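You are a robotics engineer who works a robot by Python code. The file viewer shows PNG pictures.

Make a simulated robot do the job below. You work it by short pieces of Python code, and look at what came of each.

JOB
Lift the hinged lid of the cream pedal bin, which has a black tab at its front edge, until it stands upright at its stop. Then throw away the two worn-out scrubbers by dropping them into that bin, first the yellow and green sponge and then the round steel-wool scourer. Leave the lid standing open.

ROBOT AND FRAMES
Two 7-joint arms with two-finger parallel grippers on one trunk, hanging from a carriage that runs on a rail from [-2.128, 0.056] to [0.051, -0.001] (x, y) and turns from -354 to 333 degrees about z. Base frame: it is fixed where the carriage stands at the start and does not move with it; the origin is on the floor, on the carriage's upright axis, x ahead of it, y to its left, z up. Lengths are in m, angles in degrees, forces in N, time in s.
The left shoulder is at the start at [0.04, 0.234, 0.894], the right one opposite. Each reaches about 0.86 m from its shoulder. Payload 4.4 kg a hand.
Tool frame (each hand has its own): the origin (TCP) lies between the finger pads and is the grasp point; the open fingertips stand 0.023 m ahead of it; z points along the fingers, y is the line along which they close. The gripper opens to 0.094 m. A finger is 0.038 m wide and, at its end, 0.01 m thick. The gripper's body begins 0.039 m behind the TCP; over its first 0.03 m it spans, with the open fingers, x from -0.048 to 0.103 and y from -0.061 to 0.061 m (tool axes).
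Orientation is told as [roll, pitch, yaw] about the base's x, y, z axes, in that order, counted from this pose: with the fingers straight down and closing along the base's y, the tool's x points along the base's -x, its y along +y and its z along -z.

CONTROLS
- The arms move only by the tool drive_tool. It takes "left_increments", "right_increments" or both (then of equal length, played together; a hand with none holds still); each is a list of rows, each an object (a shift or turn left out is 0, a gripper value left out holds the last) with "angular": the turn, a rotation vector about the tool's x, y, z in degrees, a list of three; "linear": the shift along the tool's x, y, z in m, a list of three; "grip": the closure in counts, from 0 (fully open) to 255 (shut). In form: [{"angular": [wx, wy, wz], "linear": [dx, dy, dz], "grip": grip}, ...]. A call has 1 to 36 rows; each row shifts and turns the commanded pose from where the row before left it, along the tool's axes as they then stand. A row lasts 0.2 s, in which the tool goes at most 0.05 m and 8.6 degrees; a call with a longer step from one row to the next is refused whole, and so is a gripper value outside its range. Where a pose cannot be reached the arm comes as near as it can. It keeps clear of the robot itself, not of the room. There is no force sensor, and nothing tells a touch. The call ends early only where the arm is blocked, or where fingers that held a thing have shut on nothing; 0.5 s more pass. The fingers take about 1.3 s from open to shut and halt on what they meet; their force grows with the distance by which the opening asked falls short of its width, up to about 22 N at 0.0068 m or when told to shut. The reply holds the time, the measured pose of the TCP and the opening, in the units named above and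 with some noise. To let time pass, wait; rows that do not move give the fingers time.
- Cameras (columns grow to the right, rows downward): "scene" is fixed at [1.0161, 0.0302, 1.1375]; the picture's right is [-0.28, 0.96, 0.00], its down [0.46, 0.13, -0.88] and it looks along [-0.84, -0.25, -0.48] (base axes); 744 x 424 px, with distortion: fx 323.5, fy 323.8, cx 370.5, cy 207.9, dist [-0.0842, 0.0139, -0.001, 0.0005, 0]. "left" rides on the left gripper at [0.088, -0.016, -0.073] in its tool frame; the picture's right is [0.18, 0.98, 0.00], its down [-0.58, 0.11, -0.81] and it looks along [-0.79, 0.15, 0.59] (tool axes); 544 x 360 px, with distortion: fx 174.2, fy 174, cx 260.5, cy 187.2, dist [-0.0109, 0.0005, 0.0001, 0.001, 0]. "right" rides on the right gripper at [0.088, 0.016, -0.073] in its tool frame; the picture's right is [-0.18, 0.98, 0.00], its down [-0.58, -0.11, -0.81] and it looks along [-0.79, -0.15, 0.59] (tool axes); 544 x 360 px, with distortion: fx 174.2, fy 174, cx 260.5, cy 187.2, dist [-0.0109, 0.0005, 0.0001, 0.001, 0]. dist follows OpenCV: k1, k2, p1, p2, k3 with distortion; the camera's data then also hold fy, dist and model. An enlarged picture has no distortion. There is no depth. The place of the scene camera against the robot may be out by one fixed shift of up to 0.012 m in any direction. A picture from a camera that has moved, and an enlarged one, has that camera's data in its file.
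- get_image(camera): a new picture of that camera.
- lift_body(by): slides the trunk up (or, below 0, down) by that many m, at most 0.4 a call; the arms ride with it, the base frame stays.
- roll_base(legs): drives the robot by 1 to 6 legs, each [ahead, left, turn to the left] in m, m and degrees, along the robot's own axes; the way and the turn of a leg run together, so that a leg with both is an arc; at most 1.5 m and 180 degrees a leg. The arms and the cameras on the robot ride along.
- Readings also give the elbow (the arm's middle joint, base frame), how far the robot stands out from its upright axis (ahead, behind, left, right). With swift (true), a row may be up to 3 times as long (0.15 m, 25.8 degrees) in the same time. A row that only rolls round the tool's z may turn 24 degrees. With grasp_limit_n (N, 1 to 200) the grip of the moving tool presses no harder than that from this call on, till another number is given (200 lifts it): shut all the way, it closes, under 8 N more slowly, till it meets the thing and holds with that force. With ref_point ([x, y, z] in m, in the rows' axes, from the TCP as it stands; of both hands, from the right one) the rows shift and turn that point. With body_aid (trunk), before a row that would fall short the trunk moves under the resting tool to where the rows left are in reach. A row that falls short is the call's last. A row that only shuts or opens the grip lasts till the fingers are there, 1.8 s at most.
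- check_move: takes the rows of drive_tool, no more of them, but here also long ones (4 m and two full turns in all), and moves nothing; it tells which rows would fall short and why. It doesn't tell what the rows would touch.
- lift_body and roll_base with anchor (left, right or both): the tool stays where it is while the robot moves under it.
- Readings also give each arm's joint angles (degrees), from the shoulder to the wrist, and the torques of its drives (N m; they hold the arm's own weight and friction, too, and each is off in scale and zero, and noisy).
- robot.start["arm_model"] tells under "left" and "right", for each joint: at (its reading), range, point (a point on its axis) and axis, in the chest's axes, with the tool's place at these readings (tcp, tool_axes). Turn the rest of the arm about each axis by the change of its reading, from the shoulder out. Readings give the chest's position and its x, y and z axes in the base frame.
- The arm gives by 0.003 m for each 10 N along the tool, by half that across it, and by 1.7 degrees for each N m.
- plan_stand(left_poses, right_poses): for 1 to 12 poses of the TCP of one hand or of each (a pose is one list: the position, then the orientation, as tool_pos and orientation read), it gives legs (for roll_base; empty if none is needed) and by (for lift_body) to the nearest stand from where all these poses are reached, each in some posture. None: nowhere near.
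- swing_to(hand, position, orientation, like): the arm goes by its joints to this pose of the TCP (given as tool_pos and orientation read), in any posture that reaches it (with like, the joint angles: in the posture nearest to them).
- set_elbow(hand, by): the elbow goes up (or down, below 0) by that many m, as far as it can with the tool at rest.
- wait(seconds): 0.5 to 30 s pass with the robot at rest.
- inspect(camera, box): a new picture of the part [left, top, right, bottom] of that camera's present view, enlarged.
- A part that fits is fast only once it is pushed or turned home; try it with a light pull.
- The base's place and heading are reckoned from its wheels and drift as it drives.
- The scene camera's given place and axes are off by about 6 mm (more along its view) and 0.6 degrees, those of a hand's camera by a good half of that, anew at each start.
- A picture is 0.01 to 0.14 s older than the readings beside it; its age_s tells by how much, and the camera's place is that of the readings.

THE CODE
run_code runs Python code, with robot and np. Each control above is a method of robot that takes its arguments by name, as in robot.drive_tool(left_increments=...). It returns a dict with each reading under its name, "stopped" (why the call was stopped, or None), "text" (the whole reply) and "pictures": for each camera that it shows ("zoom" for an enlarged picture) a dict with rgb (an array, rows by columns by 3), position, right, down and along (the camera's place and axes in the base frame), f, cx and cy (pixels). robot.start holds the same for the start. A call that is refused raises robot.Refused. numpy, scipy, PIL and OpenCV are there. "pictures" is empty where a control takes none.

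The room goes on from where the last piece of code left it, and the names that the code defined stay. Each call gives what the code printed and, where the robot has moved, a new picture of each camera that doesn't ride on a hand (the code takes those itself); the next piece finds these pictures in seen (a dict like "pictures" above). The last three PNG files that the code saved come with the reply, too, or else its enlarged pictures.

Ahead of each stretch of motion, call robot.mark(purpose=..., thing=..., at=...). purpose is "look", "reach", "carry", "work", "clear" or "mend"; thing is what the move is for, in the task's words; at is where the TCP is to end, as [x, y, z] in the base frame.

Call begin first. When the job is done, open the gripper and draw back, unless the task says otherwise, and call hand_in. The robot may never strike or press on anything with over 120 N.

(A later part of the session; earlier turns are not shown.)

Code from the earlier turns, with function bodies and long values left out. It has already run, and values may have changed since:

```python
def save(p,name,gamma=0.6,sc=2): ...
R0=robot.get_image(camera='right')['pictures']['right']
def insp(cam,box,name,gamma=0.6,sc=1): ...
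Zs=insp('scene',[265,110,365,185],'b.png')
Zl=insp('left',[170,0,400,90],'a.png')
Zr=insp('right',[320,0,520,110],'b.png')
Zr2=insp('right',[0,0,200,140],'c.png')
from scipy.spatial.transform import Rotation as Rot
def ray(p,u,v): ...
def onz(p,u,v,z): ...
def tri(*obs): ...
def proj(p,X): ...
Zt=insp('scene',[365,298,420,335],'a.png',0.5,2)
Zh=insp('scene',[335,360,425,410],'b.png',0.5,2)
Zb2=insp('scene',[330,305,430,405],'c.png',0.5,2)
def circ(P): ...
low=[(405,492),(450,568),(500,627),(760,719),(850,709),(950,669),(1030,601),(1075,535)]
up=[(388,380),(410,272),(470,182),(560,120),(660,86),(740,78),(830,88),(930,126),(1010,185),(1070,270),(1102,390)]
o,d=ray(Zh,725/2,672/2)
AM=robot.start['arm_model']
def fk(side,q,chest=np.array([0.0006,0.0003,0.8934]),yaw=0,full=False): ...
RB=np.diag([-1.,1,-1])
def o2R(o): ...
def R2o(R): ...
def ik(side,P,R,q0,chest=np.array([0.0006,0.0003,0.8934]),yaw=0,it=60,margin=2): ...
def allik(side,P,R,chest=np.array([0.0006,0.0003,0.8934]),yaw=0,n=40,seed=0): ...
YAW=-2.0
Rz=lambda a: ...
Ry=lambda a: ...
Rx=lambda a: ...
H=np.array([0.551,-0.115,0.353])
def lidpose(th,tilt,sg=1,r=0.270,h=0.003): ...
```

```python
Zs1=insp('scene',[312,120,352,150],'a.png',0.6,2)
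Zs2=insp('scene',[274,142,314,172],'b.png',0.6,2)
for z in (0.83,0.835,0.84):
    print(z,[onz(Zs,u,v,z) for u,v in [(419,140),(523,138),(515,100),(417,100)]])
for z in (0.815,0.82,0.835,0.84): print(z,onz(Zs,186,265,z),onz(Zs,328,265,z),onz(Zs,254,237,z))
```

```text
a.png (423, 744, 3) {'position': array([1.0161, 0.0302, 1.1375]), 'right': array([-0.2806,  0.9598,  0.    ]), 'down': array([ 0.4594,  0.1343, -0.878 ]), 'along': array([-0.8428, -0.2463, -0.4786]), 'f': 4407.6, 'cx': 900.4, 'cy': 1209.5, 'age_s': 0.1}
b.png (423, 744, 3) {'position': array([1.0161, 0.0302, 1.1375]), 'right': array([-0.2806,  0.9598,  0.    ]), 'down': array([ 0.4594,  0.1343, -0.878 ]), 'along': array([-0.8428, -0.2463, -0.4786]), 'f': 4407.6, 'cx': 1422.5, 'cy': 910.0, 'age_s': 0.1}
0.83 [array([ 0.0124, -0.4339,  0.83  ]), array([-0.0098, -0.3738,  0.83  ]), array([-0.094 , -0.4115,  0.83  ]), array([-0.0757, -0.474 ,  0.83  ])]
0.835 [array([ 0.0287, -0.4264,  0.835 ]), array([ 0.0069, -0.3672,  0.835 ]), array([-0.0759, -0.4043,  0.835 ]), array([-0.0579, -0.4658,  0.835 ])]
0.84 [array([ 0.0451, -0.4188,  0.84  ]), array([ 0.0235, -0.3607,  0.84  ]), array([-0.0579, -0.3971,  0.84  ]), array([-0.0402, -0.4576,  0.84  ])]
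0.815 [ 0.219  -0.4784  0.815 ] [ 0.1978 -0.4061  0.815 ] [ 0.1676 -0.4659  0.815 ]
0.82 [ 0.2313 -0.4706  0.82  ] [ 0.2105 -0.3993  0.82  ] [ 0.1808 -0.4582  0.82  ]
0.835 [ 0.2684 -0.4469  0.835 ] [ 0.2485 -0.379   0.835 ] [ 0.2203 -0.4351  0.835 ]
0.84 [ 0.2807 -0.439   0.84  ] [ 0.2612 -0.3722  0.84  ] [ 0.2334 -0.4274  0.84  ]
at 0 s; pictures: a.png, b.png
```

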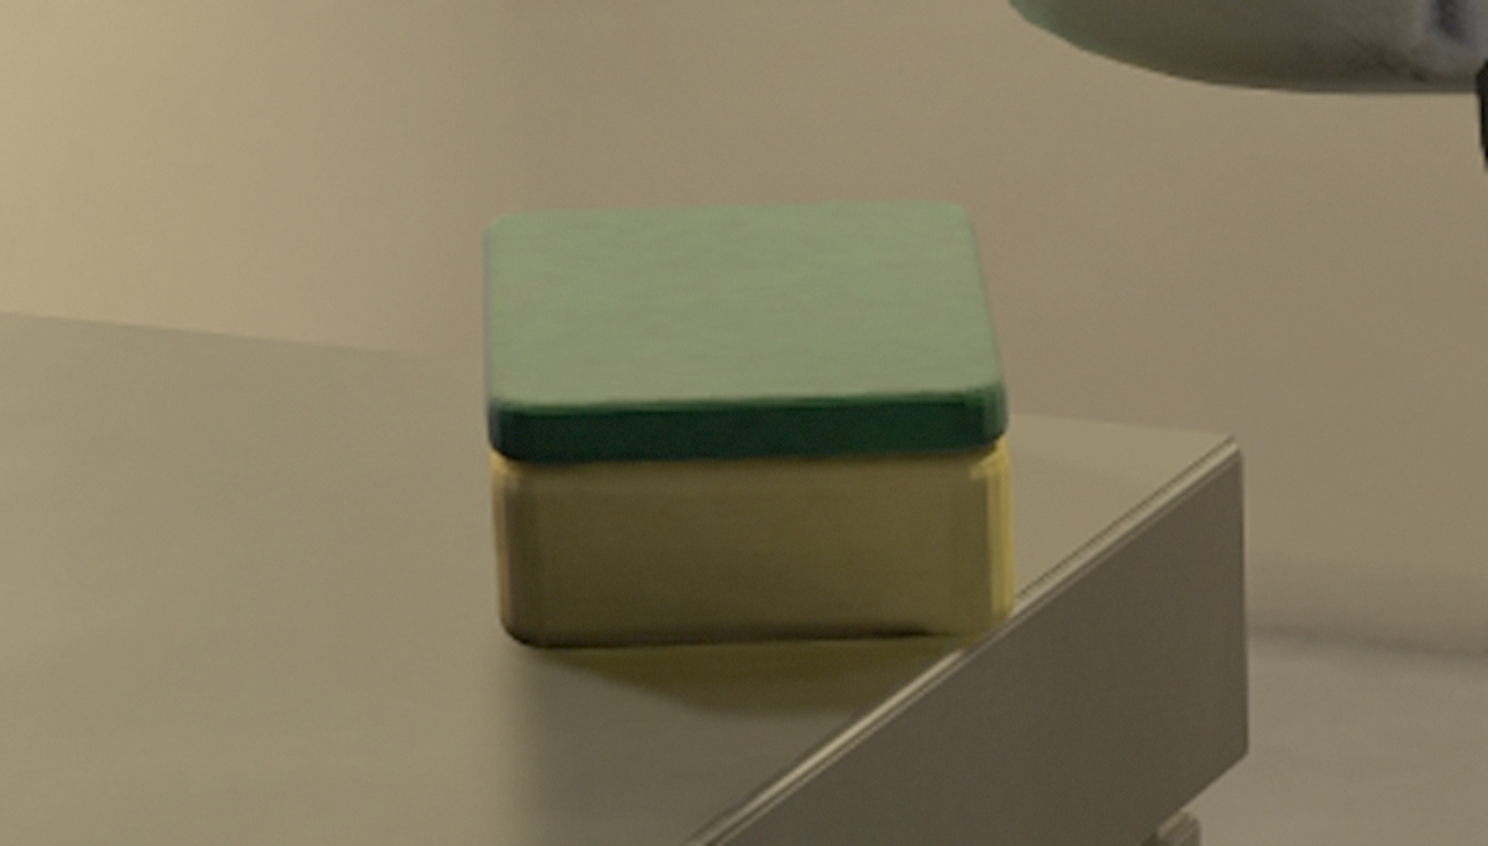

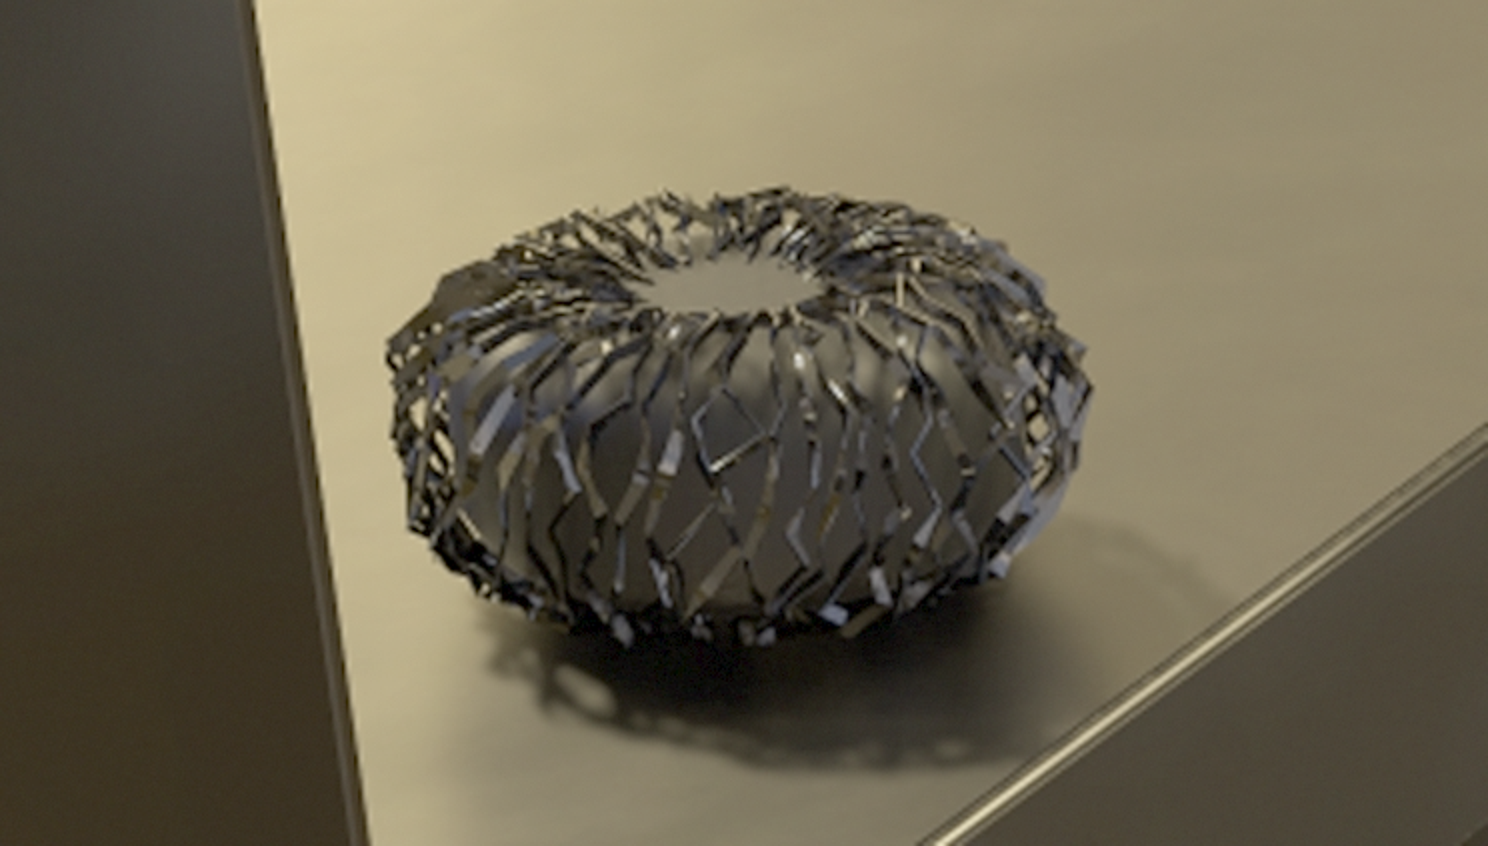

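```python
def chestat(x,z=0.8934): return np.array([x,0.0003-0.02616*x,z])
def marg(side,q):
    rg=np.array(AM[side]['range']);return float(np.min(np.minimum(q-rg[:,0],rg[:,1]-q)))
def best(side,P,R,ch,yaw,n=10,elb=None):
    S=allik(side,P,R,ch,yaw,n=n)
    if elb is not None: S=[q for q in S if elb(fk(side,q,ch,yaw,True)[2][3])]
    if not S: return -1,None
    q=max(S,key=lambda q:marg(side,q));return round(marg(side,q)),q
SP=np.array([-0.039,-0.422,0.828]);SC=np.array([0.21,-0.44,0.828]);DR=np.array([0.42,-0.11,0.42])
import time;t0=time.time()
for x,yaw in [(-0.15,0),(-0.22,0),(-0.1,-25),(-0.05,-45),(-0.12,-45)]:
    ch=chestat(x);print(x,yaw)
    for nm,side,P,R in [('R sponge','right',SP,o2R([0,0,23])),('R scourer','right',SC,o2R([0,0,0])),('R drop','right',DR,o2R([0,-30,0])),
        ('L lid0','left',*lidpose(0,10)),('L lid95','left',*lidpose(95,85)),('L sponge','left',SP,o2R([0,0,-157]))]:
        m,q=best(side,P,R,ch,yaw,n=8)
        print('   ',nm,m,None if q is None else (q.round(0),fk(side,q,ch,yaw,True)[2][3].round(2)))
print(time.time()-t0)
```

```text
-0.15 0
    R sponge -1 None
    R scourer 13 (array([ -42.,   93.,   57.,  122.,  -79.,  102., -144.]), array([-0.06, -0.6 ,  0.92]))
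    R drop 17 (array([  77.,   17., -130.,   82., -142.,   45.,  -77.]), array([ 0.24, -0.32,  0.79]))
    L lid0 7 (array([   3.,  -16.,  -41.,   53., -111.,  -45.,   23.]), array([-0.07,  0.11,  0.54]))
    L lid95 -1 None
    L sponge -1 None
-0.22 0
    R sponge -1 None
    R scourer 19 (array([ 127.,   77., -116.,  110.,  -79.,   96., -148.]), array([-0.08, -0.59,  0.95]))
    R drop 22 (array([  59.,   19.,  -94.,   64., -142.,   50., -113.]), array([ 0.13, -0.32,  0.7 ]))
    L lid0 4 (array([  15.,  -19.,  -39.,   38., -111.,  -45.,   30.]), array([-0.07,  0.1 ,  0.57]))
    L lid95 -1 None
    L sponge -1 None
-0.1 -25
    R sponge -1 None
    R scourer 21 (array([ 107.,   56.,  -96.,  113.,  -78.,   94., -148.]), array([-0.08, -0.59,  0.96]))
    R drop 22 (array([ 39.,  -1., -72.,  69.,  16., -63.,  44.]), array([ 0.08, -0.3 ,  0.61]))
    L lid0 29 (array([  3.,   6., -58.,  74., -78., -76.,  17.]), array([0.07, 0.19, 0.52]))
    L lid95 20 (array([  65.,   21.,  -60.,   65., -124.,   95.,  149.]), array([0.38, 0.16, 0.76]))
    L sponge -1 None
-0.05 -45
    R sponge -1 None
    R scourer 16 (array([  97.,   35.,  -83.,  105.,  -82.,   99., -154.]), array([-0.09, -0.55,  0.94]))
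    R drop 9 (array([  45.,  -14.,  -92.,   64., -155.,   57., -134.]), array([ 0.07, -0.28,  0.64]))
    L lid0 30 (array([-12.,   8., -44.,  84., -84., -85.,  19.]), array([0.13, 0.2 , 0.52]))
    L lid95 4 (array([  36.,   41.,  -25.,   99.,   47., -111.,  -22.]), array([0.45, 0.17, 0.67]))
    L sponge -1 None
-0.12 -45
    R sponge 8 (array([-24., 139.,  28., 134., 122., -58., -11.]), array([-0.32, -0.46,  1.15]))
    R scourer 13 (array([ 101.,   25.,  -91.,   90.,  -80.,   94., -159.]), array([-0.1 , -0.53,  0.96]))
    R drop -1 None
    L lid0 34 (array([ -7.,  12., -42.,  83., -78., -81.,  19.]), array([0.1 , 0.2 , 0.52]))
    L lid95 7 (array([  58.,  -16.,   58.,   84.,  -55., -101., -101.]), array([ 0.24, -0.14,  0.71]))
    L sponge 2 (array([  91.,  -21.,  -74.,   79.,   88., -105.,  -13.]), array([ 0.2 , -0.21,  0.91]))
3.0613629817962646
at 0 s; pictures: none, as the robot has not moved
```

```python
Zf=insp('right',[0,0,90,70],'a.png',0.7,2)
Zg=insp('right',[80,0,360,110],'b.png',0.7,2)
Zk=insp('scene',[250,0,360,170],'c.png',0.8,2)
```

```text
a.png (358, 544, 3) {'position': array([ 0.2685, -0.4925,  1.1013]), 'right': array([ 0.1826,  0.9832, -0.0015]), 'down': array([ 0.5823, -0.1069,  0.8059]), 'along': array([ 0.7923, -0.1481, -0.592 ]), 'f': 833.1, 'cx': 1335.1, 'cy': 929.1, 'age_s': 0.03}
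b.png (358, 544, 3) {'position': array([ 0.2685, -0.4925,  1.1013]), 'right': array([ 0.1826,  0.9832, -0.0015]), 'down': array([ 0.5823, -0.1069,  0.8059]), 'along': array([ 0.7923, -0.1481, -0.592 ]), 'f': 331.1, 'cx': 352.5, 'cy': 369.2, 'age_s': 0.03}
c.png (423, 744, 3) {'position': array([1.0161, 0.0302, 1.1375]), 'right': array([-0.2806,  0.9598,  0.    ]), 'down': array([ 0.4594,  0.1343, -0.878 ]), 'along': array([-0.8428, -0.2463, -0.4786]), 'f': 764.0, 'cx': 533.4, 'cy': 512.8, 'age_s': 0.1}
at 0 s; pictures: a.png, b.png, c.png
```

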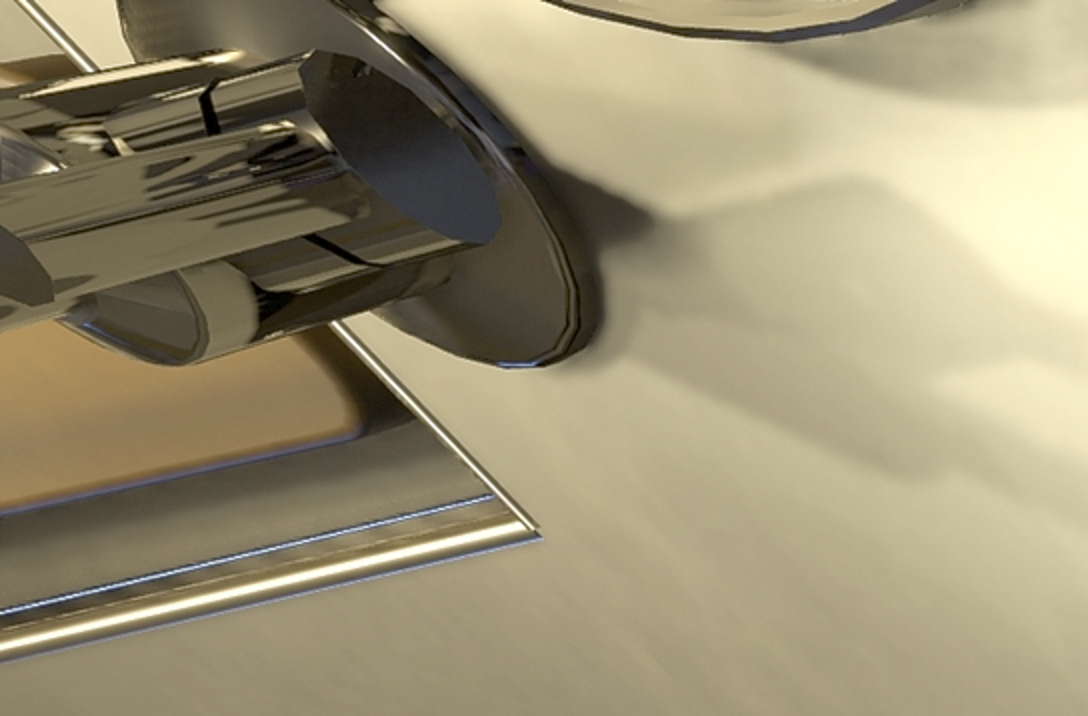

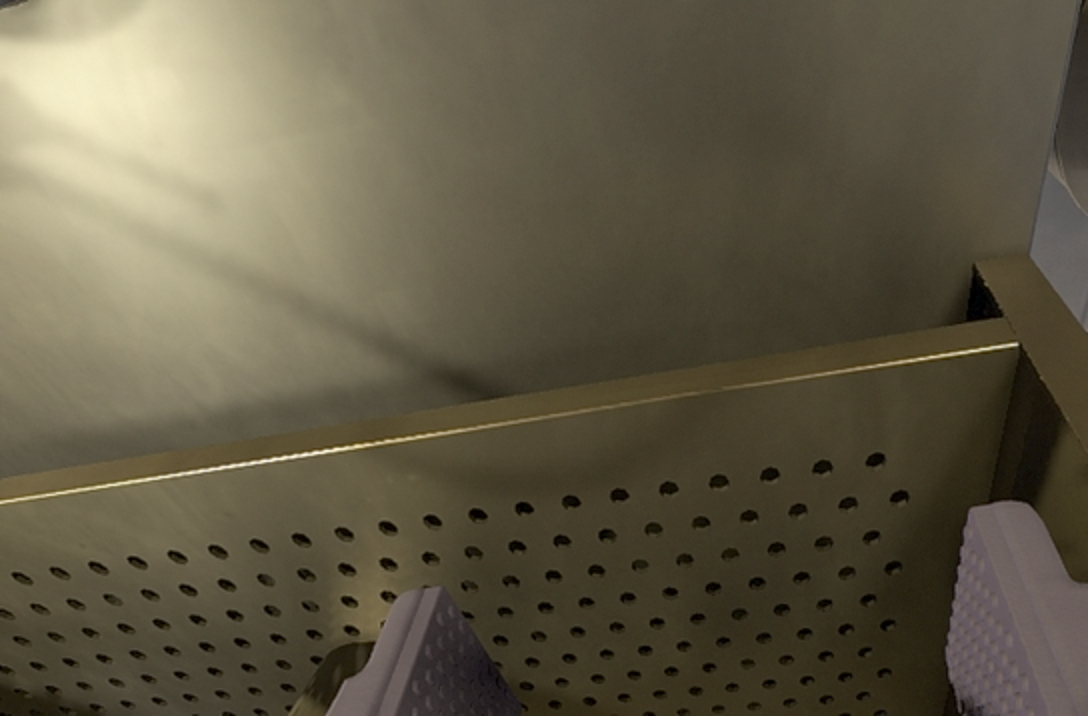

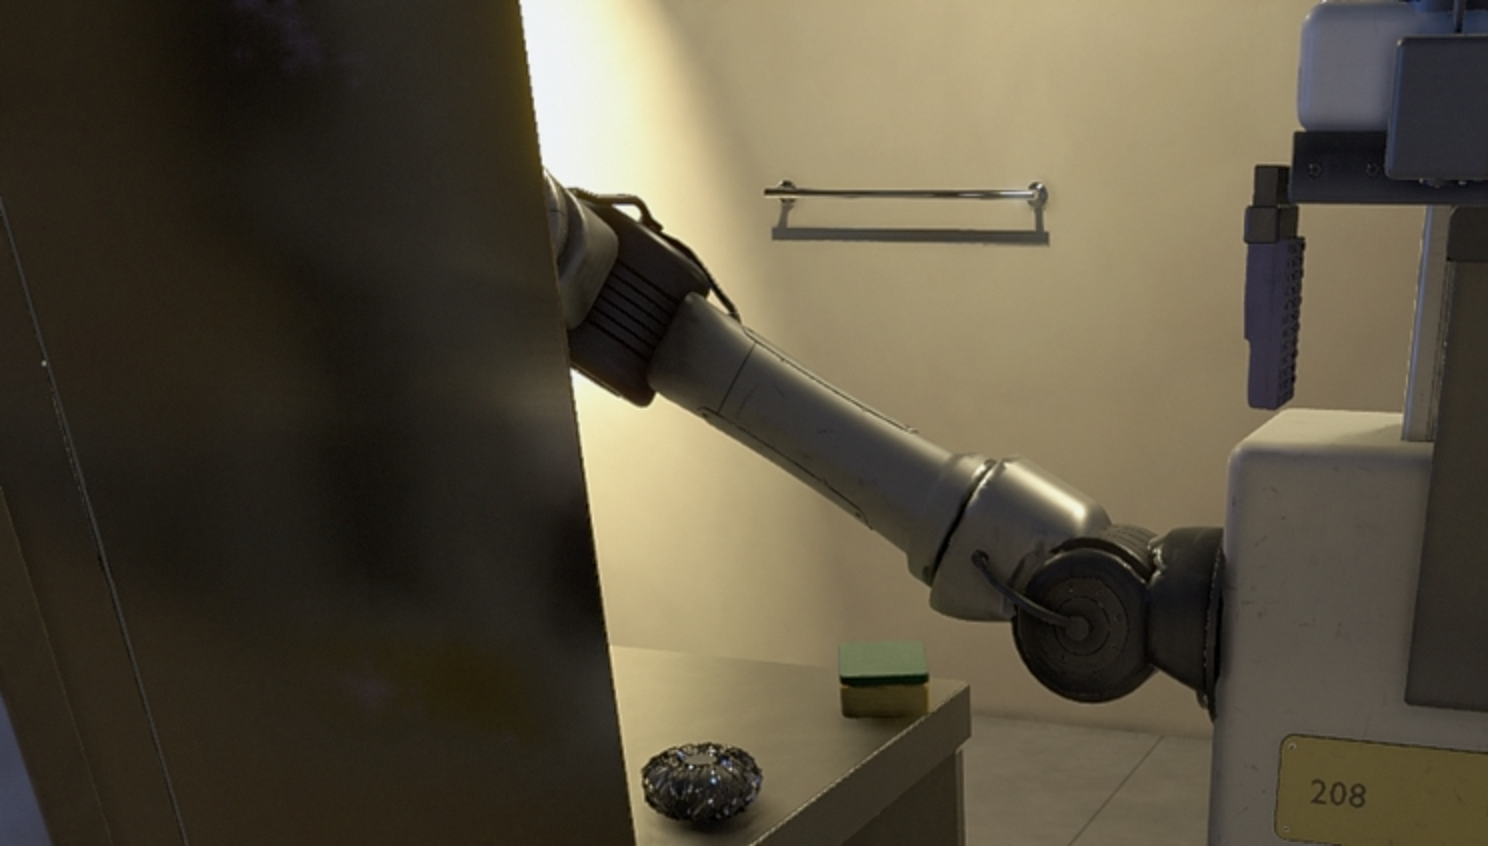

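```python
from scipy.spatial.transform import Slerp
def ikc(side,P,R,q0,ch,yaw,n=6):
    rg=np.array(AM[side]['range']);q,ok=ik(side,P,R,q0,ch,yaw)
    for k in range(n):
        p,Rt,pts,axs=fk(side,q,ch,yaw,True);J=np.r_[np.cross(axs,p-pts).T,0.3*axs.T]
        nv=np.linalg.svd(J)[2][-1]
        g=np.exp(-(q-rg[:,0])/12)-np.exp(-(rg[:,1]-q)/12)
        q,ok=ik(side,P,R,q+nv*np.clip(20*(nv@g),-2,2),ch,yaw)
    return q,ok
def seg(a,b,n):
    sl=Slerp([0,1],Rot.from_matrix([a[1],b[1]]));return [(a[0]+(b[0]-a[0])*t,sl(t).as_matrix()) for t in np.linspace(0,1,n+1)[1:]]
def simjob(x,yaw,verbose=False):
    ch=chestat(x);q=np.array(AM['left']['at']);cur=fk('left',q,ch,yaw)
    keys=[('pre',lidpose(0,10,r=0.34)),('lid0',lidpose(0,10)),('lid45',lidpose(45,50)),('lid95',lidpose(95,90)),('up',lidpose(95,90,r=0.35)),
      ('v',(np.array([0.25,-0.2,0.88]),o2R([0,0,-125]))),('spa',(SP+[0,0,0.08],o2R([0,0,-157]))),('sp',(SP,o2R([0,0,-157]))),
      ('v',(np.array([0.15,-0.22,0.87]),o2R([0,0,-130]))),('drop',(DR,o2R([0,0,-92]))),
      ('v',(np.array([0.25,-0.22,0.87]),o2R([0,0,-92]))),('sca',(SC+[0,0,0.07],o2R([0,0,-92]))),('sc',(SC,o2R([0,0,-92])))]
    out=[]
    for nm,k in keys:
        mm=99
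        for P,R in seg(cur,k,8):
            q,ok=ikc('left',P,R,q,ch,yaw);mm=min(mm,marg('left',q) if ok else -1)
        cur=k;out.append((nm,round(mm)))
        if verbose: print('   ',nm,ok,q.round(0),fk('left',q,ch,yaw,True)[2][3].round(2))
    print(x,yaw,out)
for x in (0,-0.06,-0.12,-0.18):
    for yaw in (-45,-55,-65): simjob(x,yaw)
simjob(-0.06,-60,True)
```

```text
0 -45 [('pre', -1), ('lid0', -1), ('lid45', -1), ('lid95', 10), ('up', 32), ('v', 15), ('spa', -1), ('sp', -1), ('v', -1), ('drop', 8), ('v', 11), ('sca', 15), ('sc', 15)]
0 -55 [('pre', -1), ('lid0', -1), ('lid45', -1), ('lid95', 4), ('up', 29), ('v', 8), ('spa', -1), ('sp', -1), ('v', 3), ('drop', -1), ('v', 4), ('sca', 18), ('sc', 27)]
0 -65 [('pre', -1), ('lid0', -1), ('lid45', -1), ('lid95', -1), ('up', 22), ('v', -1), ('spa', 9), ('sp', 9), ('v', 8), ('drop', -1), ('v', -1), ('sca', 11), ('sc', 30)]
-0.06 -45 [('pre', -1), ('lid0', -1), ('lid45', -1), ('lid95', 15), ('up', 32), ('v', 20), ('spa', -1), ('sp', -1), ('v', 2), ('drop', 11), ('v', 16), ('sca', 19), ('sc', 19)]
-0.06 -55 [('pre', -1), ('lid0', -1), ('lid45', -1), ('lid95', 8), ('up', 30), ('v', 12), ('spa', 7), ('sp', 7), ('v', 12), ('drop', 4), ('v', 8), ('sca', 21), ('sc', 29)]
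-0.06 -65 [('pre', -1), ('lid0', -1), ('lid45', -1), ('lid95', 3), ('up', 30), ('v', 5), ('spa', 10), ('sp', 17), ('v', 7), ('drop', -1), ('v', -1), ('sca', 13), ('sc', 29)]
-0.12 -45 [('pre', -1), ('lid0', -1), ('lid45', -1), ('lid95', 21), ('up', 31), ('v', 25), ('spa', 4), ('sp', 4), ('v', 9), ('drop', 16), ('v', 23), ('sca', 23), ('sc', 23)]
-0.12 -55 [('pre', -1), ('lid0', -1), ('lid45', -1), ('lid95', 14), ('up', 30), ('v', 17), ('spa', 14), ('sp', 14), ('v', 14), ('drop', 8), ('v', 15), ('sca', 24), ('sc', 28)]
-0.12 -65 [('pre', -1), ('lid0', -1), ('lid45', -1), ('lid95', 9), ('up', 29), ('v', 10), ('spa', 12), ('sp', 25), ('v', 7), ('drop', -1), ('v', 7), ('sca', 17), ('sc', 28)]
-0.18 -45 [('pre', -1), ('lid0', -1), ('lid45', 4), ('lid95', 29), ('up', 30), ('v', 25), ('spa', 10), ('sp', 10), ('v', 16), ('drop', 21), ('v', 24), ('sca', 24), ('sc', 25)]
-0.18 -55 [('pre', -1), ('lid0', -1), ('lid45', 2), ('lid95', 22), ('up', 30), ('v', 21), ('spa', 21), ('sp', 21), ('v', 17), ('drop', 13), ('v', 21), ('sca', 23), ('sc', 27)]
-0.18 -65 [('pre', -1), ('lid0', -1), ('lid45', -1), ('lid95', 16), ('up', 29), ('v', 12), ('spa', 17), ('sp', 30), ('v', 10), ('drop', 6), ('v', 14), ('sca', 18), ('sc', 26)]
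    pre False [  48.    2. -145.   82.   45. -113.   96.] [ 0.29 -0.14  0.62]
    lid0 False [  50.   10. -145.   84.   37. -113.   93.] [ 0.34 -0.12  0.64]
    lid45 True [  76.   52. -127.  139.   29. -105.   68.] [0.52 0.02 0.81]
    lid95 True [ 81.  81. -98. 106.  84. -74.  -6.] [0.52 0.19 0.88]
    up True [ 86.  83. -90. 107.  88. -86.  -8.] [0.52 0.2  0.89]
    v True [121.  48. -94. 134. 118. -89.  21.] [0.5  0.01 1.03]
    spa True [120. -11. -93.  81. 121. -86.  -6.] [ 0.23 -0.24  1.07]
    sp True [112. -11. -96.  87. 113. -81.  -2.] [ 0.24 -0.26  1.03]
    v True [124.  30. -95. 134. 119. -79.  30.] [ 0.44 -0.08  1.08]
    drop True [  61.   65. -111.  111.   55.  -53.   29.] [0.52 0.12 0.79]
    v True [115.  46. -91. 132. 114. -91.  54.] [ 0.5  -0.02  1.01]
    sca True [ 118.   15. -103.   87.  118.  -87.   36.] [ 0.39 -0.17  1.06]
    sc True [ 113.   16. -105.   91.  112.  -81.   39.] [ 0.4  -0.18  1.03]
-0.06 -60 [('pre', -1), ('lid0', -1), ('lid45', -1), ('lid95', 6), ('up', 29), ('v', 9), ('spa', 12), ('sp', 12), ('v', 10), ('drop', -1), ('v', 5), ('sca', 17), ('sc', 29)]
at 0 s; pictures: none, as the robot has not moved
```

```python
def rows_from(cur,poses,grips=None):
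    rows=[];P,R=cur
    for i,(p,r) in enumerate(poses):
        d={'linear':[float(x) for x in R.T@(p-P)],'angular':[float(x) for x in Rot.from_matrix(R.T@r).as_rotvec(degrees=True)]}
        if grips is not None and grips[i] is not None: d['grip']=int(round(grips[i]))
        rows.append(d);P,R=p,r
    return rows
def pose(r,side='left'): return np.array(r[side+'_tool_pos']),o2R(r[side+'_orientation'])
def mx(rows): return len(rows),round(max(np.linalg.norm(r['linear']) for r in rows),4),round(max(np.linalg.norm(r['angular']) for r in rows),2)
last=robot.start
cur=pose(last)
pre=lidpose(0,5,r=0.34)
path=seg(cur,pre,18)+seg(pre,lidpose(0,5),2)+[lidpose(t,max(t,5)) for t in np.linspace(0,96,13)[1:]]
rows=rows_from(cur,path);print(mx(rows))
print(robot.check_move(left_increments=rows)['text'])
ch=chestat(0)
q=np.array(AM['left']['at'])
for P,R in path:
    q,ok=ikc('left',P,R,q,ch,0);print(P,ok,q.round(0),fk('left',q,ch,0,True)[2][3].round(2))
```

```text
(32, np.float64(0.0435), np.float64(8.0))
left hand would fall short: row 12, 13, 14, 15, 16, 17, 18, 32 (row 12: joint 2, 6 at its end (1 is at the shoulder); short by 0.012 m and 2.0 degrees; another posture of the arm reaches the last pose; with body_aid the robot looks for a place from which the rows are in reach)
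[ 0.4354 -0.0185  1.0559] True [ 127.   10.  -86.   83.  121. -107.   73.] [0.34 0.27 1.12]
[ 0.4222 -0.0235  1.0148] True [131.  11. -94.  92. 122. -98.  71.] [0.32 0.27 1.14]
[ 0.409  -0.0284  0.9736] True [133.  10. -99.  99. 119. -92.  72.] [0.32 0.27 1.14]
[ 0.3958 -0.0334  0.9324] True [ 133.    7. -102.  106.  114.  -88.   75.] [0.32 0.25 1.14]
[ 0.3827 -0.0384  0.8912] True [ 132.    4. -104.  112.  108.  -85.   79.] [0.32 0.23 1.14]
[ 0.3695 -0.0434  0.8501] True [ 130.    0. -106.  116.  101.  -84.   83.] [0.33 0.21 1.13]
[ 0.3563 -0.0484  0.8089] True [ 127.   -4. -109.  120.   94.  -85.   88.] [0.34 0.18 1.11]
[ 0.3431 -0.0533  0.7677] True [ 123.  -10. -111.  122.   87.  -88.   93.] [0.35 0.14 1.08]
[ 0.3299 -0.0583  0.7266] True [ 116.  -15. -114.  123.   79.  -94.   97.] [0.36 0.11 1.04]
[ 0.3167 -0.0633  0.6854] True [ 108.  -19. -117.  122.   72. -102.   98.] [0.37 0.09 0.98]
[ 0.3035 -0.0683  0.6442] True [  96.  -21. -121.  120.   62. -112.   96.] [0.38 0.08 0.91]
[ 0.2903 -0.0733  0.603 ] False [  89.  -21. -127.  118.   53. -113.   92.] [0.38 0.08 0.87]
[ 0.2771 -0.0782  0.5619] False [  82.  -21. -133.  114.   43. -113.   87.] [0.38 0.08 0.83]
[ 0.264  -0.0832  0.5207] False [  74.  -21. -138.  108.   32. -113.   80.] [0.36 0.08 0.78]
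[ 0.2508 -0.0882  0.4795] False [  64.  -21. -143.   98.   20. -113.   71.] [0.34 0.08 0.72]
[ 0.2376 -0.0932  0.4383] False [  51.  -21. -145.   84.    5. -113.   61.] [0.29 0.08 0.66]
[ 0.2244 -0.0982  0.3972] True [  20.   -3. -113.   79.  -56. -107.   23.] [0.15 0.19 0.54]
[ 0.2112 -0.1031  0.356 ] True [  13.   -4. -110.   67.  -65.  -99.   25.] [0.11 0.18 0.53]
[ 0.2462 -0.1044  0.356 ] True [  12.   -3. -101.   66.  -71.  -92.   24.] [0.11 0.19 0.53]
[ 0.2812 -0.1056  0.356 ] True [ 12.  -3. -96.  64. -73. -86.  23.] [0.11 0.19 0.53]
[ 0.2842 -0.1057  0.3935] True [ 10.   1. -91.  77. -72. -84.  13.] [0.11 0.21 0.52]
[ 0.2924 -0.106   0.4303] True [  9.   3. -85.  89. -65. -82.   1.] [0.1  0.22 0.52]
[ 0.3057 -0.1064  0.4656] True [  7.   2. -79.  98. -57. -82. -12.] [0.09 0.22 0.52]
[ 0.3238 -0.1071  0.4986] True [  8.   0. -73. 104. -47. -85. -23.] [0.1  0.21 0.52]
[ 0.3462 -0.1078  0.5289] True [  9.  -3. -67. 108. -37. -90. -32.] [0.11 0.19 0.53]
[ 0.3727 -0.1088  0.5557] True [ 13.  -7. -61. 109. -28. -97. -39.] [0.14 0.16 0.54]
[ 0.4026 -0.1098  0.5785] True [  19.  -10.  -55.  106.  -18. -104.  -42.] [0.17 0.14 0.55]
[ 0.4354 -0.111   0.597 ] True [  27.  -11.  -52.  101.   -6. -110.  -41.] [0.22 0.14 0.58]
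[ 0.4705 -0.1122  0.6107] True [  36.  -11.  -50.   93.    8. -112.  -39.] [0.27 0.14 0.61]
[ 0.5071 -0.1135  0.6194] True [  46.  -10.  -51.   82.   24. -111.  -35.] [0.32 0.14 0.66]
[ 0.5446 -0.1148  0.6229] True [  55.  -11.  -53.   67.   37. -108.  -36.] [0.35 0.14 0.7 ]
[ 0.5822 -0.1161  0.6212] True [  65.  -14.  -57.   46.   50. -102.  -42.] [0.37 0.12 0.76]
at 0 s; pictures: scene
```

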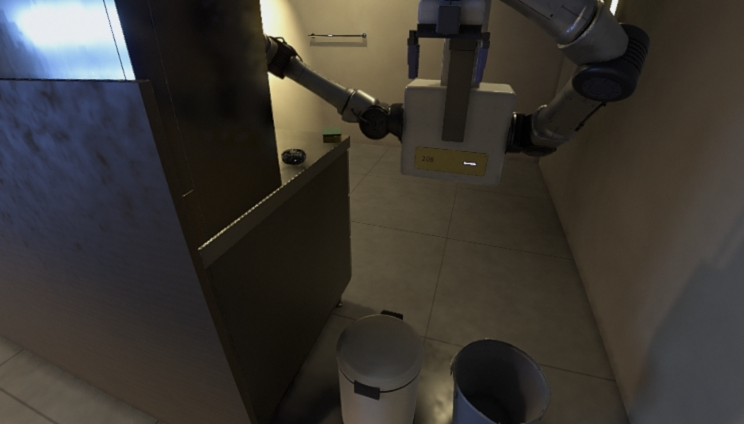

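```python
for x,yaw in [(-0.17,-50),(-0.21,-50)]:
    ch=chestat(x);print(x,yaw)
    q,ok=ikc('left',*pre,[-7,12,-42,83,-78,-81,19],ch,yaw,n=30);qpre=q.copy();print('pre',ok,q.round(0))
    for t in np.linspace(0,100,11):
        q,ok=ikc('left',*lidpose(t,min(max(t,3),95)),q,ch,yaw);print('  ',t,ok,q.round(0),fk('left',q,ch,yaw,True)[2][3].round(2))
    q0=np.array(AM['left']['at'])
    for t in np.linspace(0,1,11):
        P,R,pts,_=fk('left',q0+(qpre-q0)*t,ch,yaw,True);print('  sw',P.round(3),R[:,2].round(2),pts[3].round(2),pts[5].round(2))
pl=lambda k:[float(x) for x in np.r_[k[0],R2o(k[1])]]
print(robot.plan_stand(left_poses=[pl(pre),pl(lidpose(45,45)),pl(lidpose(98,95)),pl((SP,o2R([0,0,-157]))),pl((SC,o2R([0,0,-92]))),pl((DR,o2R([0,0,-92])))])['text'])
```

```text
-0.17 -50
pre True [-12.   9. -36.  82. -87. -83.  22.]
   0.0 True [ -7.  12. -32.  79. -85. -79.  24.] [0.07 0.18 0.52]
   10.0 True [-11.  14. -29.  95. -75. -76.  10.] [0.07 0.21 0.53]
   20.0 True [-12.  15. -24. 108. -61. -76.  -6.] [0.07 0.22 0.53]
   30.0 True [-10.  15. -18. 117. -45. -81. -21.] [0.08 0.21 0.53]
   40.0 True [ -5.  14. -11. 123. -30. -89. -33.] [0.1  0.18 0.53]
   50.0 True [  2.  13.  -3. 123. -18. -99. -44.] [0.13 0.14 0.53]
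   60.0 True [  12.   13.    5.  118.   -9. -108.  -52.] [0.17 0.1  0.54]
   70.0 True [  27.   -4.   26.  109.  -24. -111.  -80.] [ 0.15 -0.03  0.57]
   80.0 True [  45.  -10.   46.   96.  -41. -108.  -96.] [ 0.18 -0.12  0.64]
   90.0 True [  56.   -5.   55.   79.  -49. -109.  -98.] [ 0.24 -0.13  0.7 ]
   100.0 True [  66.    2.   65.   60.  -56. -103.  -96.] [ 0.29 -0.11  0.75]
  sw [ 0.108 -0.348  1.096] [ 0.  0. -1.] [ 0.25 -0.1   1.11] [ 0.11 -0.35  1.26]
  sw [ 0.161 -0.406  1.011] [ 0.06 -0.09 -0.99] [ 0.28 -0.13  1.03] [ 0.15 -0.39  1.17]
  sw [ 0.207 -0.448  0.919] [ 0.15 -0.16 -0.98] [ 0.29 -0.14  0.95] [ 0.18 -0.42  1.08]
  sw [ 0.247 -0.469  0.822] [ 0.25 -0.21 -0.95] [ 0.3  -0.14  0.86] [ 0.21 -0.44  0.97]
  sw [ 0.278 -0.469  0.723] [ 0.38 -0.21 -0.9 ] [ 0.29 -0.13  0.78] [ 0.22 -0.43  0.87]
  sw [ 0.3   -0.446  0.628] [ 0.52 -0.18 -0.84] [ 0.26 -0.1   0.7 ] [ 0.22 -0.42  0.76]
  sw [ 0.31  -0.401  0.541] [ 0.66 -0.12 -0.74] [ 0.23 -0.06  0.63] [ 0.2  -0.38  0.66]
  sw [ 0.307 -0.338  0.467] [ 0.78 -0.04 -0.62] [ 0.19 -0.    0.58] [ 0.18 -0.33  0.57]
  sw [ 0.289 -0.263  0.411] [ 0.89  0.02 -0.46] [0.14 0.06 0.54] [ 0.15 -0.27  0.49]
  sw [ 0.257 -0.182  0.374] [ 0.96  0.03 -0.27] [0.09 0.12 0.52] [ 0.1  -0.19  0.42]
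  sw [ 0.211 -0.103  0.356] [ 1.   -0.03 -0.09] [0.03 0.19 0.52] [ 0.05 -0.1   0.37]
-0.21 -50
pre True [ -9.  12. -35.  82. -84. -81.  22.]
   0.0 True [ -4.  15. -32.  77. -81. -77.  24.] [0.06 0.18 0.53]
   10.0 True [ -8.  17. -28.  92. -72. -74.  10.] [0.05 0.2  0.53]
   20.0 True [ -9.  18. -22. 105. -56. -74.  -6.] [0.06 0.21 0.53]
   30.0 True [ -7.  18. -16. 114. -40. -79. -20.] [0.07 0.2  0.53]
   40.0 True [ -1.  19. -10. 118. -25. -88. -32.] [0.1  0.18 0.54]
   50.0 True [  6.  19.  -3. 118. -12. -97. -41.] [0.13 0.15 0.54]
   60.0 True [  14.   21.    2.  112.   -1. -106.  -46.] [0.17 0.12 0.56]
   70.0 True [  23.   26.    3.  102.   11. -111.  -47.] [0.23 0.11 0.6 ]
   80.0 True [  33.   36.   -6.   87.   29. -111.  -42.] [0.28 0.12 0.65]
   90.0 True [  45.   39.  -14.   67.   40. -108.  -46.] [0.32 0.1  0.71]
   100.0 True [  58.   38.  -24.   43.   43. -102.  -55.] [0.34 0.06 0.76]
  sw [ 0.068 -0.347  1.096] [ 0.  0. -1.] [ 0.21 -0.1   1.11] [ 0.07 -0.35  1.26]
  sw [ 0.122 -0.404  1.015] [ 0.06 -0.1  -0.99] [ 0.24 -0.12  1.03] [ 0.11 -0.39  1.18]
  sw [ 0.171 -0.445  0.925] [ 0.14 -0.17 -0.98] [ 0.26 -0.14  0.95] [ 0.15 -0.42  1.08]
  sw [ 0.214 -0.467  0.83 ] [ 0.24 -0.22 -0.95] [ 0.26 -0.14  0.87] [ 0.18 -0.43  0.98]
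  sw [ 0.25  -0.467  0.734] [ 0.37 -0.23 -0.9 ] [ 0.25 -0.12  0.78] [ 0.19 -0.43  0.88]
  sw [ 0.277 -0.444  0.639] [ 0.51 -0.19 -0.84] [ 0.23 -0.1   0.71] [ 0.19 -0.41  0.77]
  sw [ 0.293 -0.4    0.552] [ 0.65 -0.13 -0.75] [ 0.2  -0.05  0.64] [ 0.19 -0.38  0.67]
  sw [ 0.294 -0.338  0.477] [ 0.78 -0.05 -0.62] [ 0.17 -0.    0.58] [ 0.17 -0.33  0.58]
  sw [ 0.281 -0.263  0.418] [ 0.89  0.02 -0.46] [0.12 0.06 0.55] [ 0.14 -0.27  0.49]
  sw [ 0.253 -0.182  0.378] [ 0.96  0.03 -0.27] [0.07 0.12 0.53] [ 0.1  -0.19  0.42]
  sw [ 0.211 -0.103  0.356] [ 1.   -0.03 -0.09] [0.02 0.19 0.52] [ 0.05 -0.1   0.37]
legs: [[-0.0514, 0.0013, 0.0], [0.0, 0.0, -60.0]]
by: 0.0
at 0 s; pictures: scene
```

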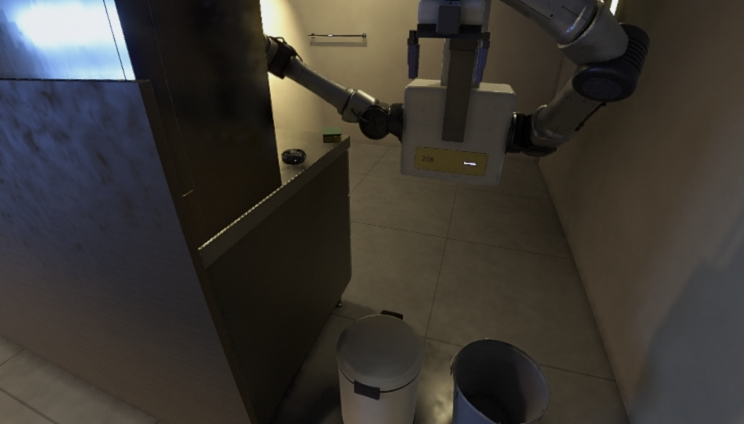

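```python
def bez(pts,t):
    pts=[np.array(p,float) for p in pts]
    while len(pts)>1: pts=[a+(b-a)*t for a,b in zip(pts[:-1],pts[1:])]
    return pts[0]
def ease(n,k=3):
    w=np.array([min(1,(i+0.7)/k,(n-i-0.3)/k) for i in range(n)]);return np.clip(np.cumsum(w)/w.sum(),0,1)
def curve(a,b,vias,n,rf=lambda t:t,k=3):
    ts=np.linspace(0,1,200);C=np.array([bez([a[0]]+list(vias)+[b[0]],t) for t in ts]);s=np.r_[0,np.cumsum(np.linalg.norm(np.diff(C,axis=0),axis=1))];s/=s[-1]
    sl=Slerp([0,1],Rot.from_matrix([a[1],b[1]]))
    return [(bez([a[0]]+list(vias)+[b[0]],np.interp(e,s,ts)),sl(float(np.clip(rf(e),0,1))).as_matrix()) for e in ease(n,k)]
ch=chestat(0)
for tilt0,vias,pw in [(25,[],1),(25,[],2),(25,[[0.30,0.05,0.62]],1.5),(20,[[0.30,0.10,0.60]],1.5)]:
    g=lidpose(0,tilt0);pre=(g[0]-0.06*g[1][:,2],g[1])
    path=curve(cur,pre,vias,21,lambda t:t**pw)+seg(pre,g,2)+[lidpose(t,tilt0+(72-tilt0)*t/100) for t in np.linspace(0,100,13)[1:]]
    rows=rows_from(cur,path);print(tilt0,vias,pw,mx(rows))
    print(robot.check_move(left_increments=rows)['text'])
    q=np.array(AM['left']['at']);ms=[]
    for i,(P,R) in enumerate(path):
        q,ok=ikc('left',P,R,q,ch,0,n=2);ms.append(round(marg('left',q)) if ok else -1)
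        if i==20: print(q.round(0))
    print(ms)
```

```text
25 [] 1 (35, np.float64(0.041), np.float64(5.88))
every row is in reach
[  45.  -18. -143.   86.   -0. -111.   49.]
[4, 7, 12, 17, 22, 26, 29, 25, 21, 16, 12, 7, 3, 3, 3, -1, -1, -1, -1, 3, 4, 6, 8, 11, 10, 10, 10, 12, 14, 18, 22, 25, 24, 22, 18]
25 [] 2 (35, np.float64(0.041), np.float64(10.36))
every row is in reach
[  45.  -18. -143.   86.    0. -111.   49.]
[4, 8, 13, 19, 24, 28, 31, 31, 27, 23, 19, 14, 9, 4, 3, 3, 3, 2, 2, 3, 4, 6, 8, 11, 10, 10, 10, 12, 15, 18, 22, 25, 24, 22, 18]
25 [[0.3, 0.05, 0.62]] 1.5 (35, np.float64(0.0418), np.float64(8.28))
every row is in reach
[  45.  -18. -143.   86.   -0. -111.   49.]
[4, 8, 13, 18, 23, 27, 27, 22, 18, 15, 14, 13, 12, 7, 4, 4, 3, -1, -1, 3, 4, 6, 8, 11, 10, 10, 10, 12, 14, 18, 22, 25, 24, 22, 18]
20 [[0.3, 0.1, 0.6]] 1.5 (35, np.float64(0.0428), np.float64(8.46))
left hand would fall short: row 18, 19 (row 18: joint 2, 3, 6 at its end (1 is at the shoulder); short by 0.011 m and 2.0 degrees; another posture of the arm reaches the last pose; with body_aid the robot looks for a place from which the rows are in reach)
[  35.  -10. -133.   82.  -21. -111.   36.]
[4, 8, 13, 18, 23, 27, 25, 19, 15, 12, 10, 10, 12, 8, 4, 4, -1, -1, -1, 2, 4, 9, 14, 12, 11, 10, 10, 10, 10, 11, 14, 17, 21, 21, 17]
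at 0 s; pictures: scene
```

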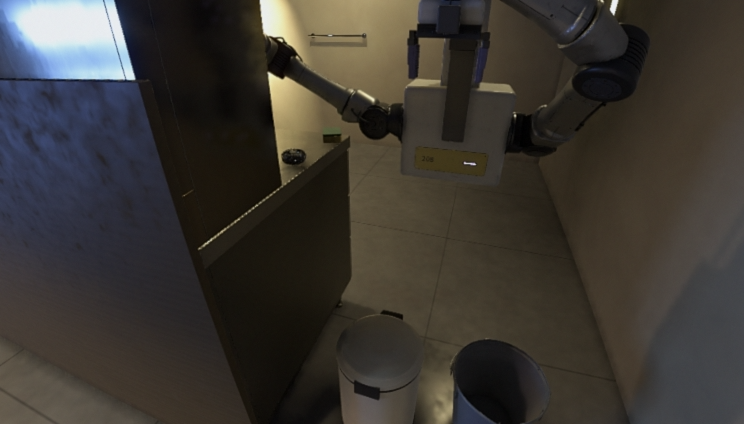

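```python
tilt0=15
g=lidpose(0,tilt0);pre=(g[0]-0.065*g[1][:,2]+[0,0,0.005],g[1]);print(pre[0],R2o(pre[1]))
q0=np.array(AM['left']['at'])
for seed in ([14,-2,-97,68,-66,-86,21],[25,-2,-115,68,-45,-95,21]):
    qpre,ok=ikc('left',*pre,seed,ch,0,n=0);print(ok,qpre.round(0))
    for t in np.linspace(0,1,21):
        P,R,pts,_=fk('left',q0+(qpre-q0)*t,ch,0,True)
        d=(pre[0]-cur[0]);d/=np.linalg.norm(d)
        tips=[P+R@[0,s*0.057,0.023] for s in (-1,1)]
        print('  sw',P.round(3),'dev',round(np.linalg.norm(np.cross(P-cur[0],d)),3),tips[0].round(3),pts[3].round(2))
```

```text
[ 0.2184 -0.1034  0.3778] [ 75.   0. -92.]
True [  9.   1. -99.  79. -65. -91.  14.]
  sw [ 0.449 -0.013  1.096] dev 0.0 [ 0.449 -0.07   1.073] [0.35 0.26 1.11]
  sw [ 0.49  -0.012  1.047] dev 0.055 [ 0.492 -0.068  1.022] [0.37 0.26 1.07]
  sw [ 0.526 -0.009  0.995] dev 0.106 [ 0.529 -0.064  0.967] [0.39 0.25 1.04]
  sw [ 0.556 -0.005  0.942] dev 0.151 [ 0.56  -0.058  0.911] [0.4  0.25 1.  ]
  sw [ 0.58  -0.001  0.888] dev 0.191 [ 0.584 -0.051  0.853] [0.41 0.25 0.97]
  sw [0.597 0.004 0.834] dev 0.226 [ 0.601 -0.044  0.796] [0.41 0.25 0.93]
  sw [0.608 0.008 0.781] dev 0.254 [ 0.611 -0.037  0.739] [0.42 0.24 0.89]
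  sw [0.614 0.011 0.728] dev 0.276 [ 0.616 -0.031  0.684] [0.41 0.24 0.85]
  sw [0.613 0.013 0.678] dev 0.292 [ 0.613 -0.025  0.63 ] [0.41 0.24 0.82]
  sw [0.606 0.014 0.63 ] dev 0.301 [ 0.606 -0.021  0.579] [0.4  0.24 0.78]
  sw [0.593 0.012 0.585] dev 0.304 [ 0.592 -0.019  0.532] [0.38 0.23 0.74]
  sw [0.576 0.009 0.543] dev 0.301 [ 0.573 -0.018  0.488] [0.37 0.23 0.71]
  sw [0.553 0.003 0.505] dev 0.291 [ 0.55  -0.02   0.448] [0.35 0.23 0.68]
  sw [ 0.525 -0.005  0.47 ] dev 0.274 [ 0.521 -0.024  0.412] [0.32 0.23 0.65]
  sw [ 0.492 -0.015  0.441] dev 0.252 [ 0.489 -0.03   0.381] [0.3  0.22 0.62]
  sw [ 0.455 -0.027  0.416] dev 0.223 [ 0.452 -0.038  0.355] [0.27 0.22 0.59]
  sw [ 0.414 -0.041  0.396] dev 0.188 [ 0.412 -0.048  0.335] [0.24 0.22 0.57]
  sw [ 0.369 -0.056  0.382] dev 0.148 [ 0.369 -0.06   0.321] [0.2  0.22 0.56]
  sw [ 0.321 -0.071  0.374] dev 0.103 [ 0.323 -0.074  0.313] [0.17 0.22 0.54]
  sw [ 0.271 -0.087  0.373] dev 0.053 [ 0.275 -0.088  0.311] [0.13 0.21 0.53]
  sw [ 0.218 -0.103  0.378] dev 0.0 [ 0.226 -0.104  0.317] [0.09 0.21 0.52]
True [  21.   -3. -116.   80.  -48. -103.   22.]
  sw [ 0.449 -0.013  1.096] dev 0.0 [ 0.449 -0.07   1.073] [0.35 0.26 1.11]
  sw [ 0.487 -0.011  1.047] dev 0.053 [ 0.489 -0.067  1.021] [0.37 0.25 1.08]
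  sw [ 0.521 -0.008  0.996] dev 0.1 [ 0.524 -0.061  0.966] [0.38 0.25 1.05]
  sw [ 0.548 -0.003  0.944] dev 0.143 [ 0.551 -0.054  0.91 ] [0.4  0.25 1.01]
  sw [0.569 0.002 0.892] dev 0.18 [ 0.573 -0.046  0.853] [0.41 0.24 0.98]
  sw [0.584 0.007 0.84 ] dev 0.212 [ 0.588 -0.038  0.797] [0.41 0.24 0.95]
  sw [0.594 0.012 0.788] dev 0.239 [ 0.597 -0.029  0.743] [0.42 0.24 0.91]
  sw [0.598 0.015 0.739] dev 0.26 [ 0.6   -0.022  0.689] [0.42 0.23 0.88]
  sw [0.597 0.017 0.69 ] dev 0.275 [ 0.598 -0.015  0.638] [0.41 0.23 0.84]
  sw [0.59  0.018 0.645] dev 0.284 [ 0.59 -0.01  0.59] [0.41 0.23 0.81]
  sw [0.579 0.016 0.601] dev 0.287 [ 0.578 -0.007  0.544] [0.4  0.22 0.78]
  sw [0.563 0.012 0.56 ] dev 0.284 [ 0.561 -0.007  0.502] [0.38 0.22 0.74]
  sw [0.541 0.006 0.523] dev 0.276 [ 0.539 -0.009  0.463] [0.37 0.21 0.71]
  sw [ 0.515 -0.002  0.488] dev 0.261 [ 0.513 -0.013  0.428] [0.35 0.21 0.68]
  sw [ 0.485 -0.013  0.458] dev 0.24 [ 0.483 -0.02   0.397] [0.33 0.21 0.66]
  sw [ 0.45  -0.025  0.432] dev 0.214 [ 0.448 -0.03   0.37 ] [0.31 0.2  0.63]
  sw [ 0.411 -0.039  0.41 ] dev 0.181 [ 0.41  -0.041  0.348] [0.28 0.2  0.61]
  sw [ 0.367 -0.055  0.393] dev 0.143 [ 0.369 -0.055  0.332] [0.25 0.2  0.59]
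  sw [ 0.321 -0.071  0.382] dev 0.1 [ 0.324 -0.07   0.321] [0.23 0.2  0.57]
  sw [ 0.271 -0.087  0.377] dev 0.052 [ 0.276 -0.087  0.316] [0.19 0.19 0.55]
  sw [ 0.218 -0.103  0.378] dev 0.0 [ 0.226 -0.104  0.317] [0.16 0.19 0.54]
at 0 s; pictures: none, as the robot has not moved
```

```python
def simpath(path,q,ch,yaw,n=1):
    ms=[];q=np.array(q,float)
    for P,R in path:
        q,ok=ikc('left',P,R,q,ch,yaw,n=n);ms.append(round(marg('left',q)) if ok else -1)
        if not ok:break
    return ms,q
def reachpath(via,pt,py,tilt0=12,n=22):
    g=lidpose(0,tilt0);pre=(g[0]-0.06*g[1][:,2],g[1])
    c=curve(cur,pre,[via],n);es=ease(n)
    return [(p,Rz(YAW*e)@Ry(-(90-tilt0)*pt(e))@o2R([0,0,-90*py(e)])) for (p,_),e in zip(c,es)]
res=[]
fs={'early':lambda e:1-(1-e)**1.8,'lin':lambda e:e,'late':lambda e:e**1.8}
for vx in (0.25,0.35,0.45):
  for vy in (-0.05,0.1,0.25):
    for vz in (0.5,0.7):
      for k,f in fs.items():
        path=reachpath([vx,vy,vz],f,lambda e:e)
        ms,q=simpath(path,q0,ch,0,n=2)
        res.append((min(ms[2:]),len(ms),(vx,vy,vz),k,q.round(0)))
res.sort(key=lambda r:(-r[0],-r[1]))
for r in res[:14]:
    path=reachpath(list(r[2]),fs[r[3]],lambda e:e)
    print(r,robot.check_move(left_increments=rows_from(cur,path))['text'][:130])
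```

```text
(3, 22, (0.45, 0.1, 0.5), 'late', array([  31.,  -10., -133.,   75.,  -31., -112.,   35.])) every row is in reach
(3, 22, (0.45, 0.25, 0.5), 'early', array([  25.,   -6., -124.,   75.,  -42., -107.,   28.])) every row is in reach
(3, 22, (0.45, 0.25, 0.5), 'late', array([  30.,  -10., -132.,   75.,  -32., -112.,   34.])) every row is in reach
(2, 22, (0.35, 0.25, 0.5), 'late', array([  29.,   -9., -130.,   75.,  -35., -111.,   33.])) every row is in reach
(2, 22, (0.45, -0.05, 0.5), 'late', array([  31.,  -11., -133.,   75.,  -31., -112.,   35.])) every row is in reach
(2, 22, (0.45, 0.1, 0.5), 'lin', array([  30.,  -10., -131.,   75.,  -33., -111.,   34.])) every row is in reach
(2, 22, (0.45, 0.25, 0.5), 'lin', array([  29.,   -9., -130.,   75.,  -35., -111.,   33.])) every row is in reach
(-1, 19, (0.35, -0.05, 0.5), 'late', array([  56.,  -19., -145.,   95.,    8., -113.,   62.])) every row is in reach
(-1, 19, (0.35, -0.05, 0.7), 'late', array([  56.,  -21., -145.,   96.,   11., -113.,   63.])) left hand would fall short: row 20, 21, 22 (row 20: joint 2, 3, 6 at its end (1 is at the shoulder); short by 0.033 m and 7.0 degr
(-1, 19, (0.35, 0.1, 0.5), 'late', array([  53.,  -14., -145.,   97.,    2., -113.,   61.])) every row is in reach
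(-1, 19, (0.45, -0.05, 0.5), 'lin', array([  53.,  -18., -145.,   89.,    2., -113.,   60.])) every row is in reach
(-1, 19, (0.45, -0.05, 0.7), 'late', array([  56.,  -20., -145.,   94.,   10., -113.,   63.])) every row is in reach
(-1, 19, (0.45, 0.1, 0.7), 'late', array([  55.,  -17., -145.,   97.,    7., -113.,   62.])) every row is in reach
(-1, 19, (0.45, 0.25, 0.7), 'late', array([  54.,  -14., -145.,   98.,    3., -113.,   62.])) every row is in reach
at 0 s; pictures: scene
```

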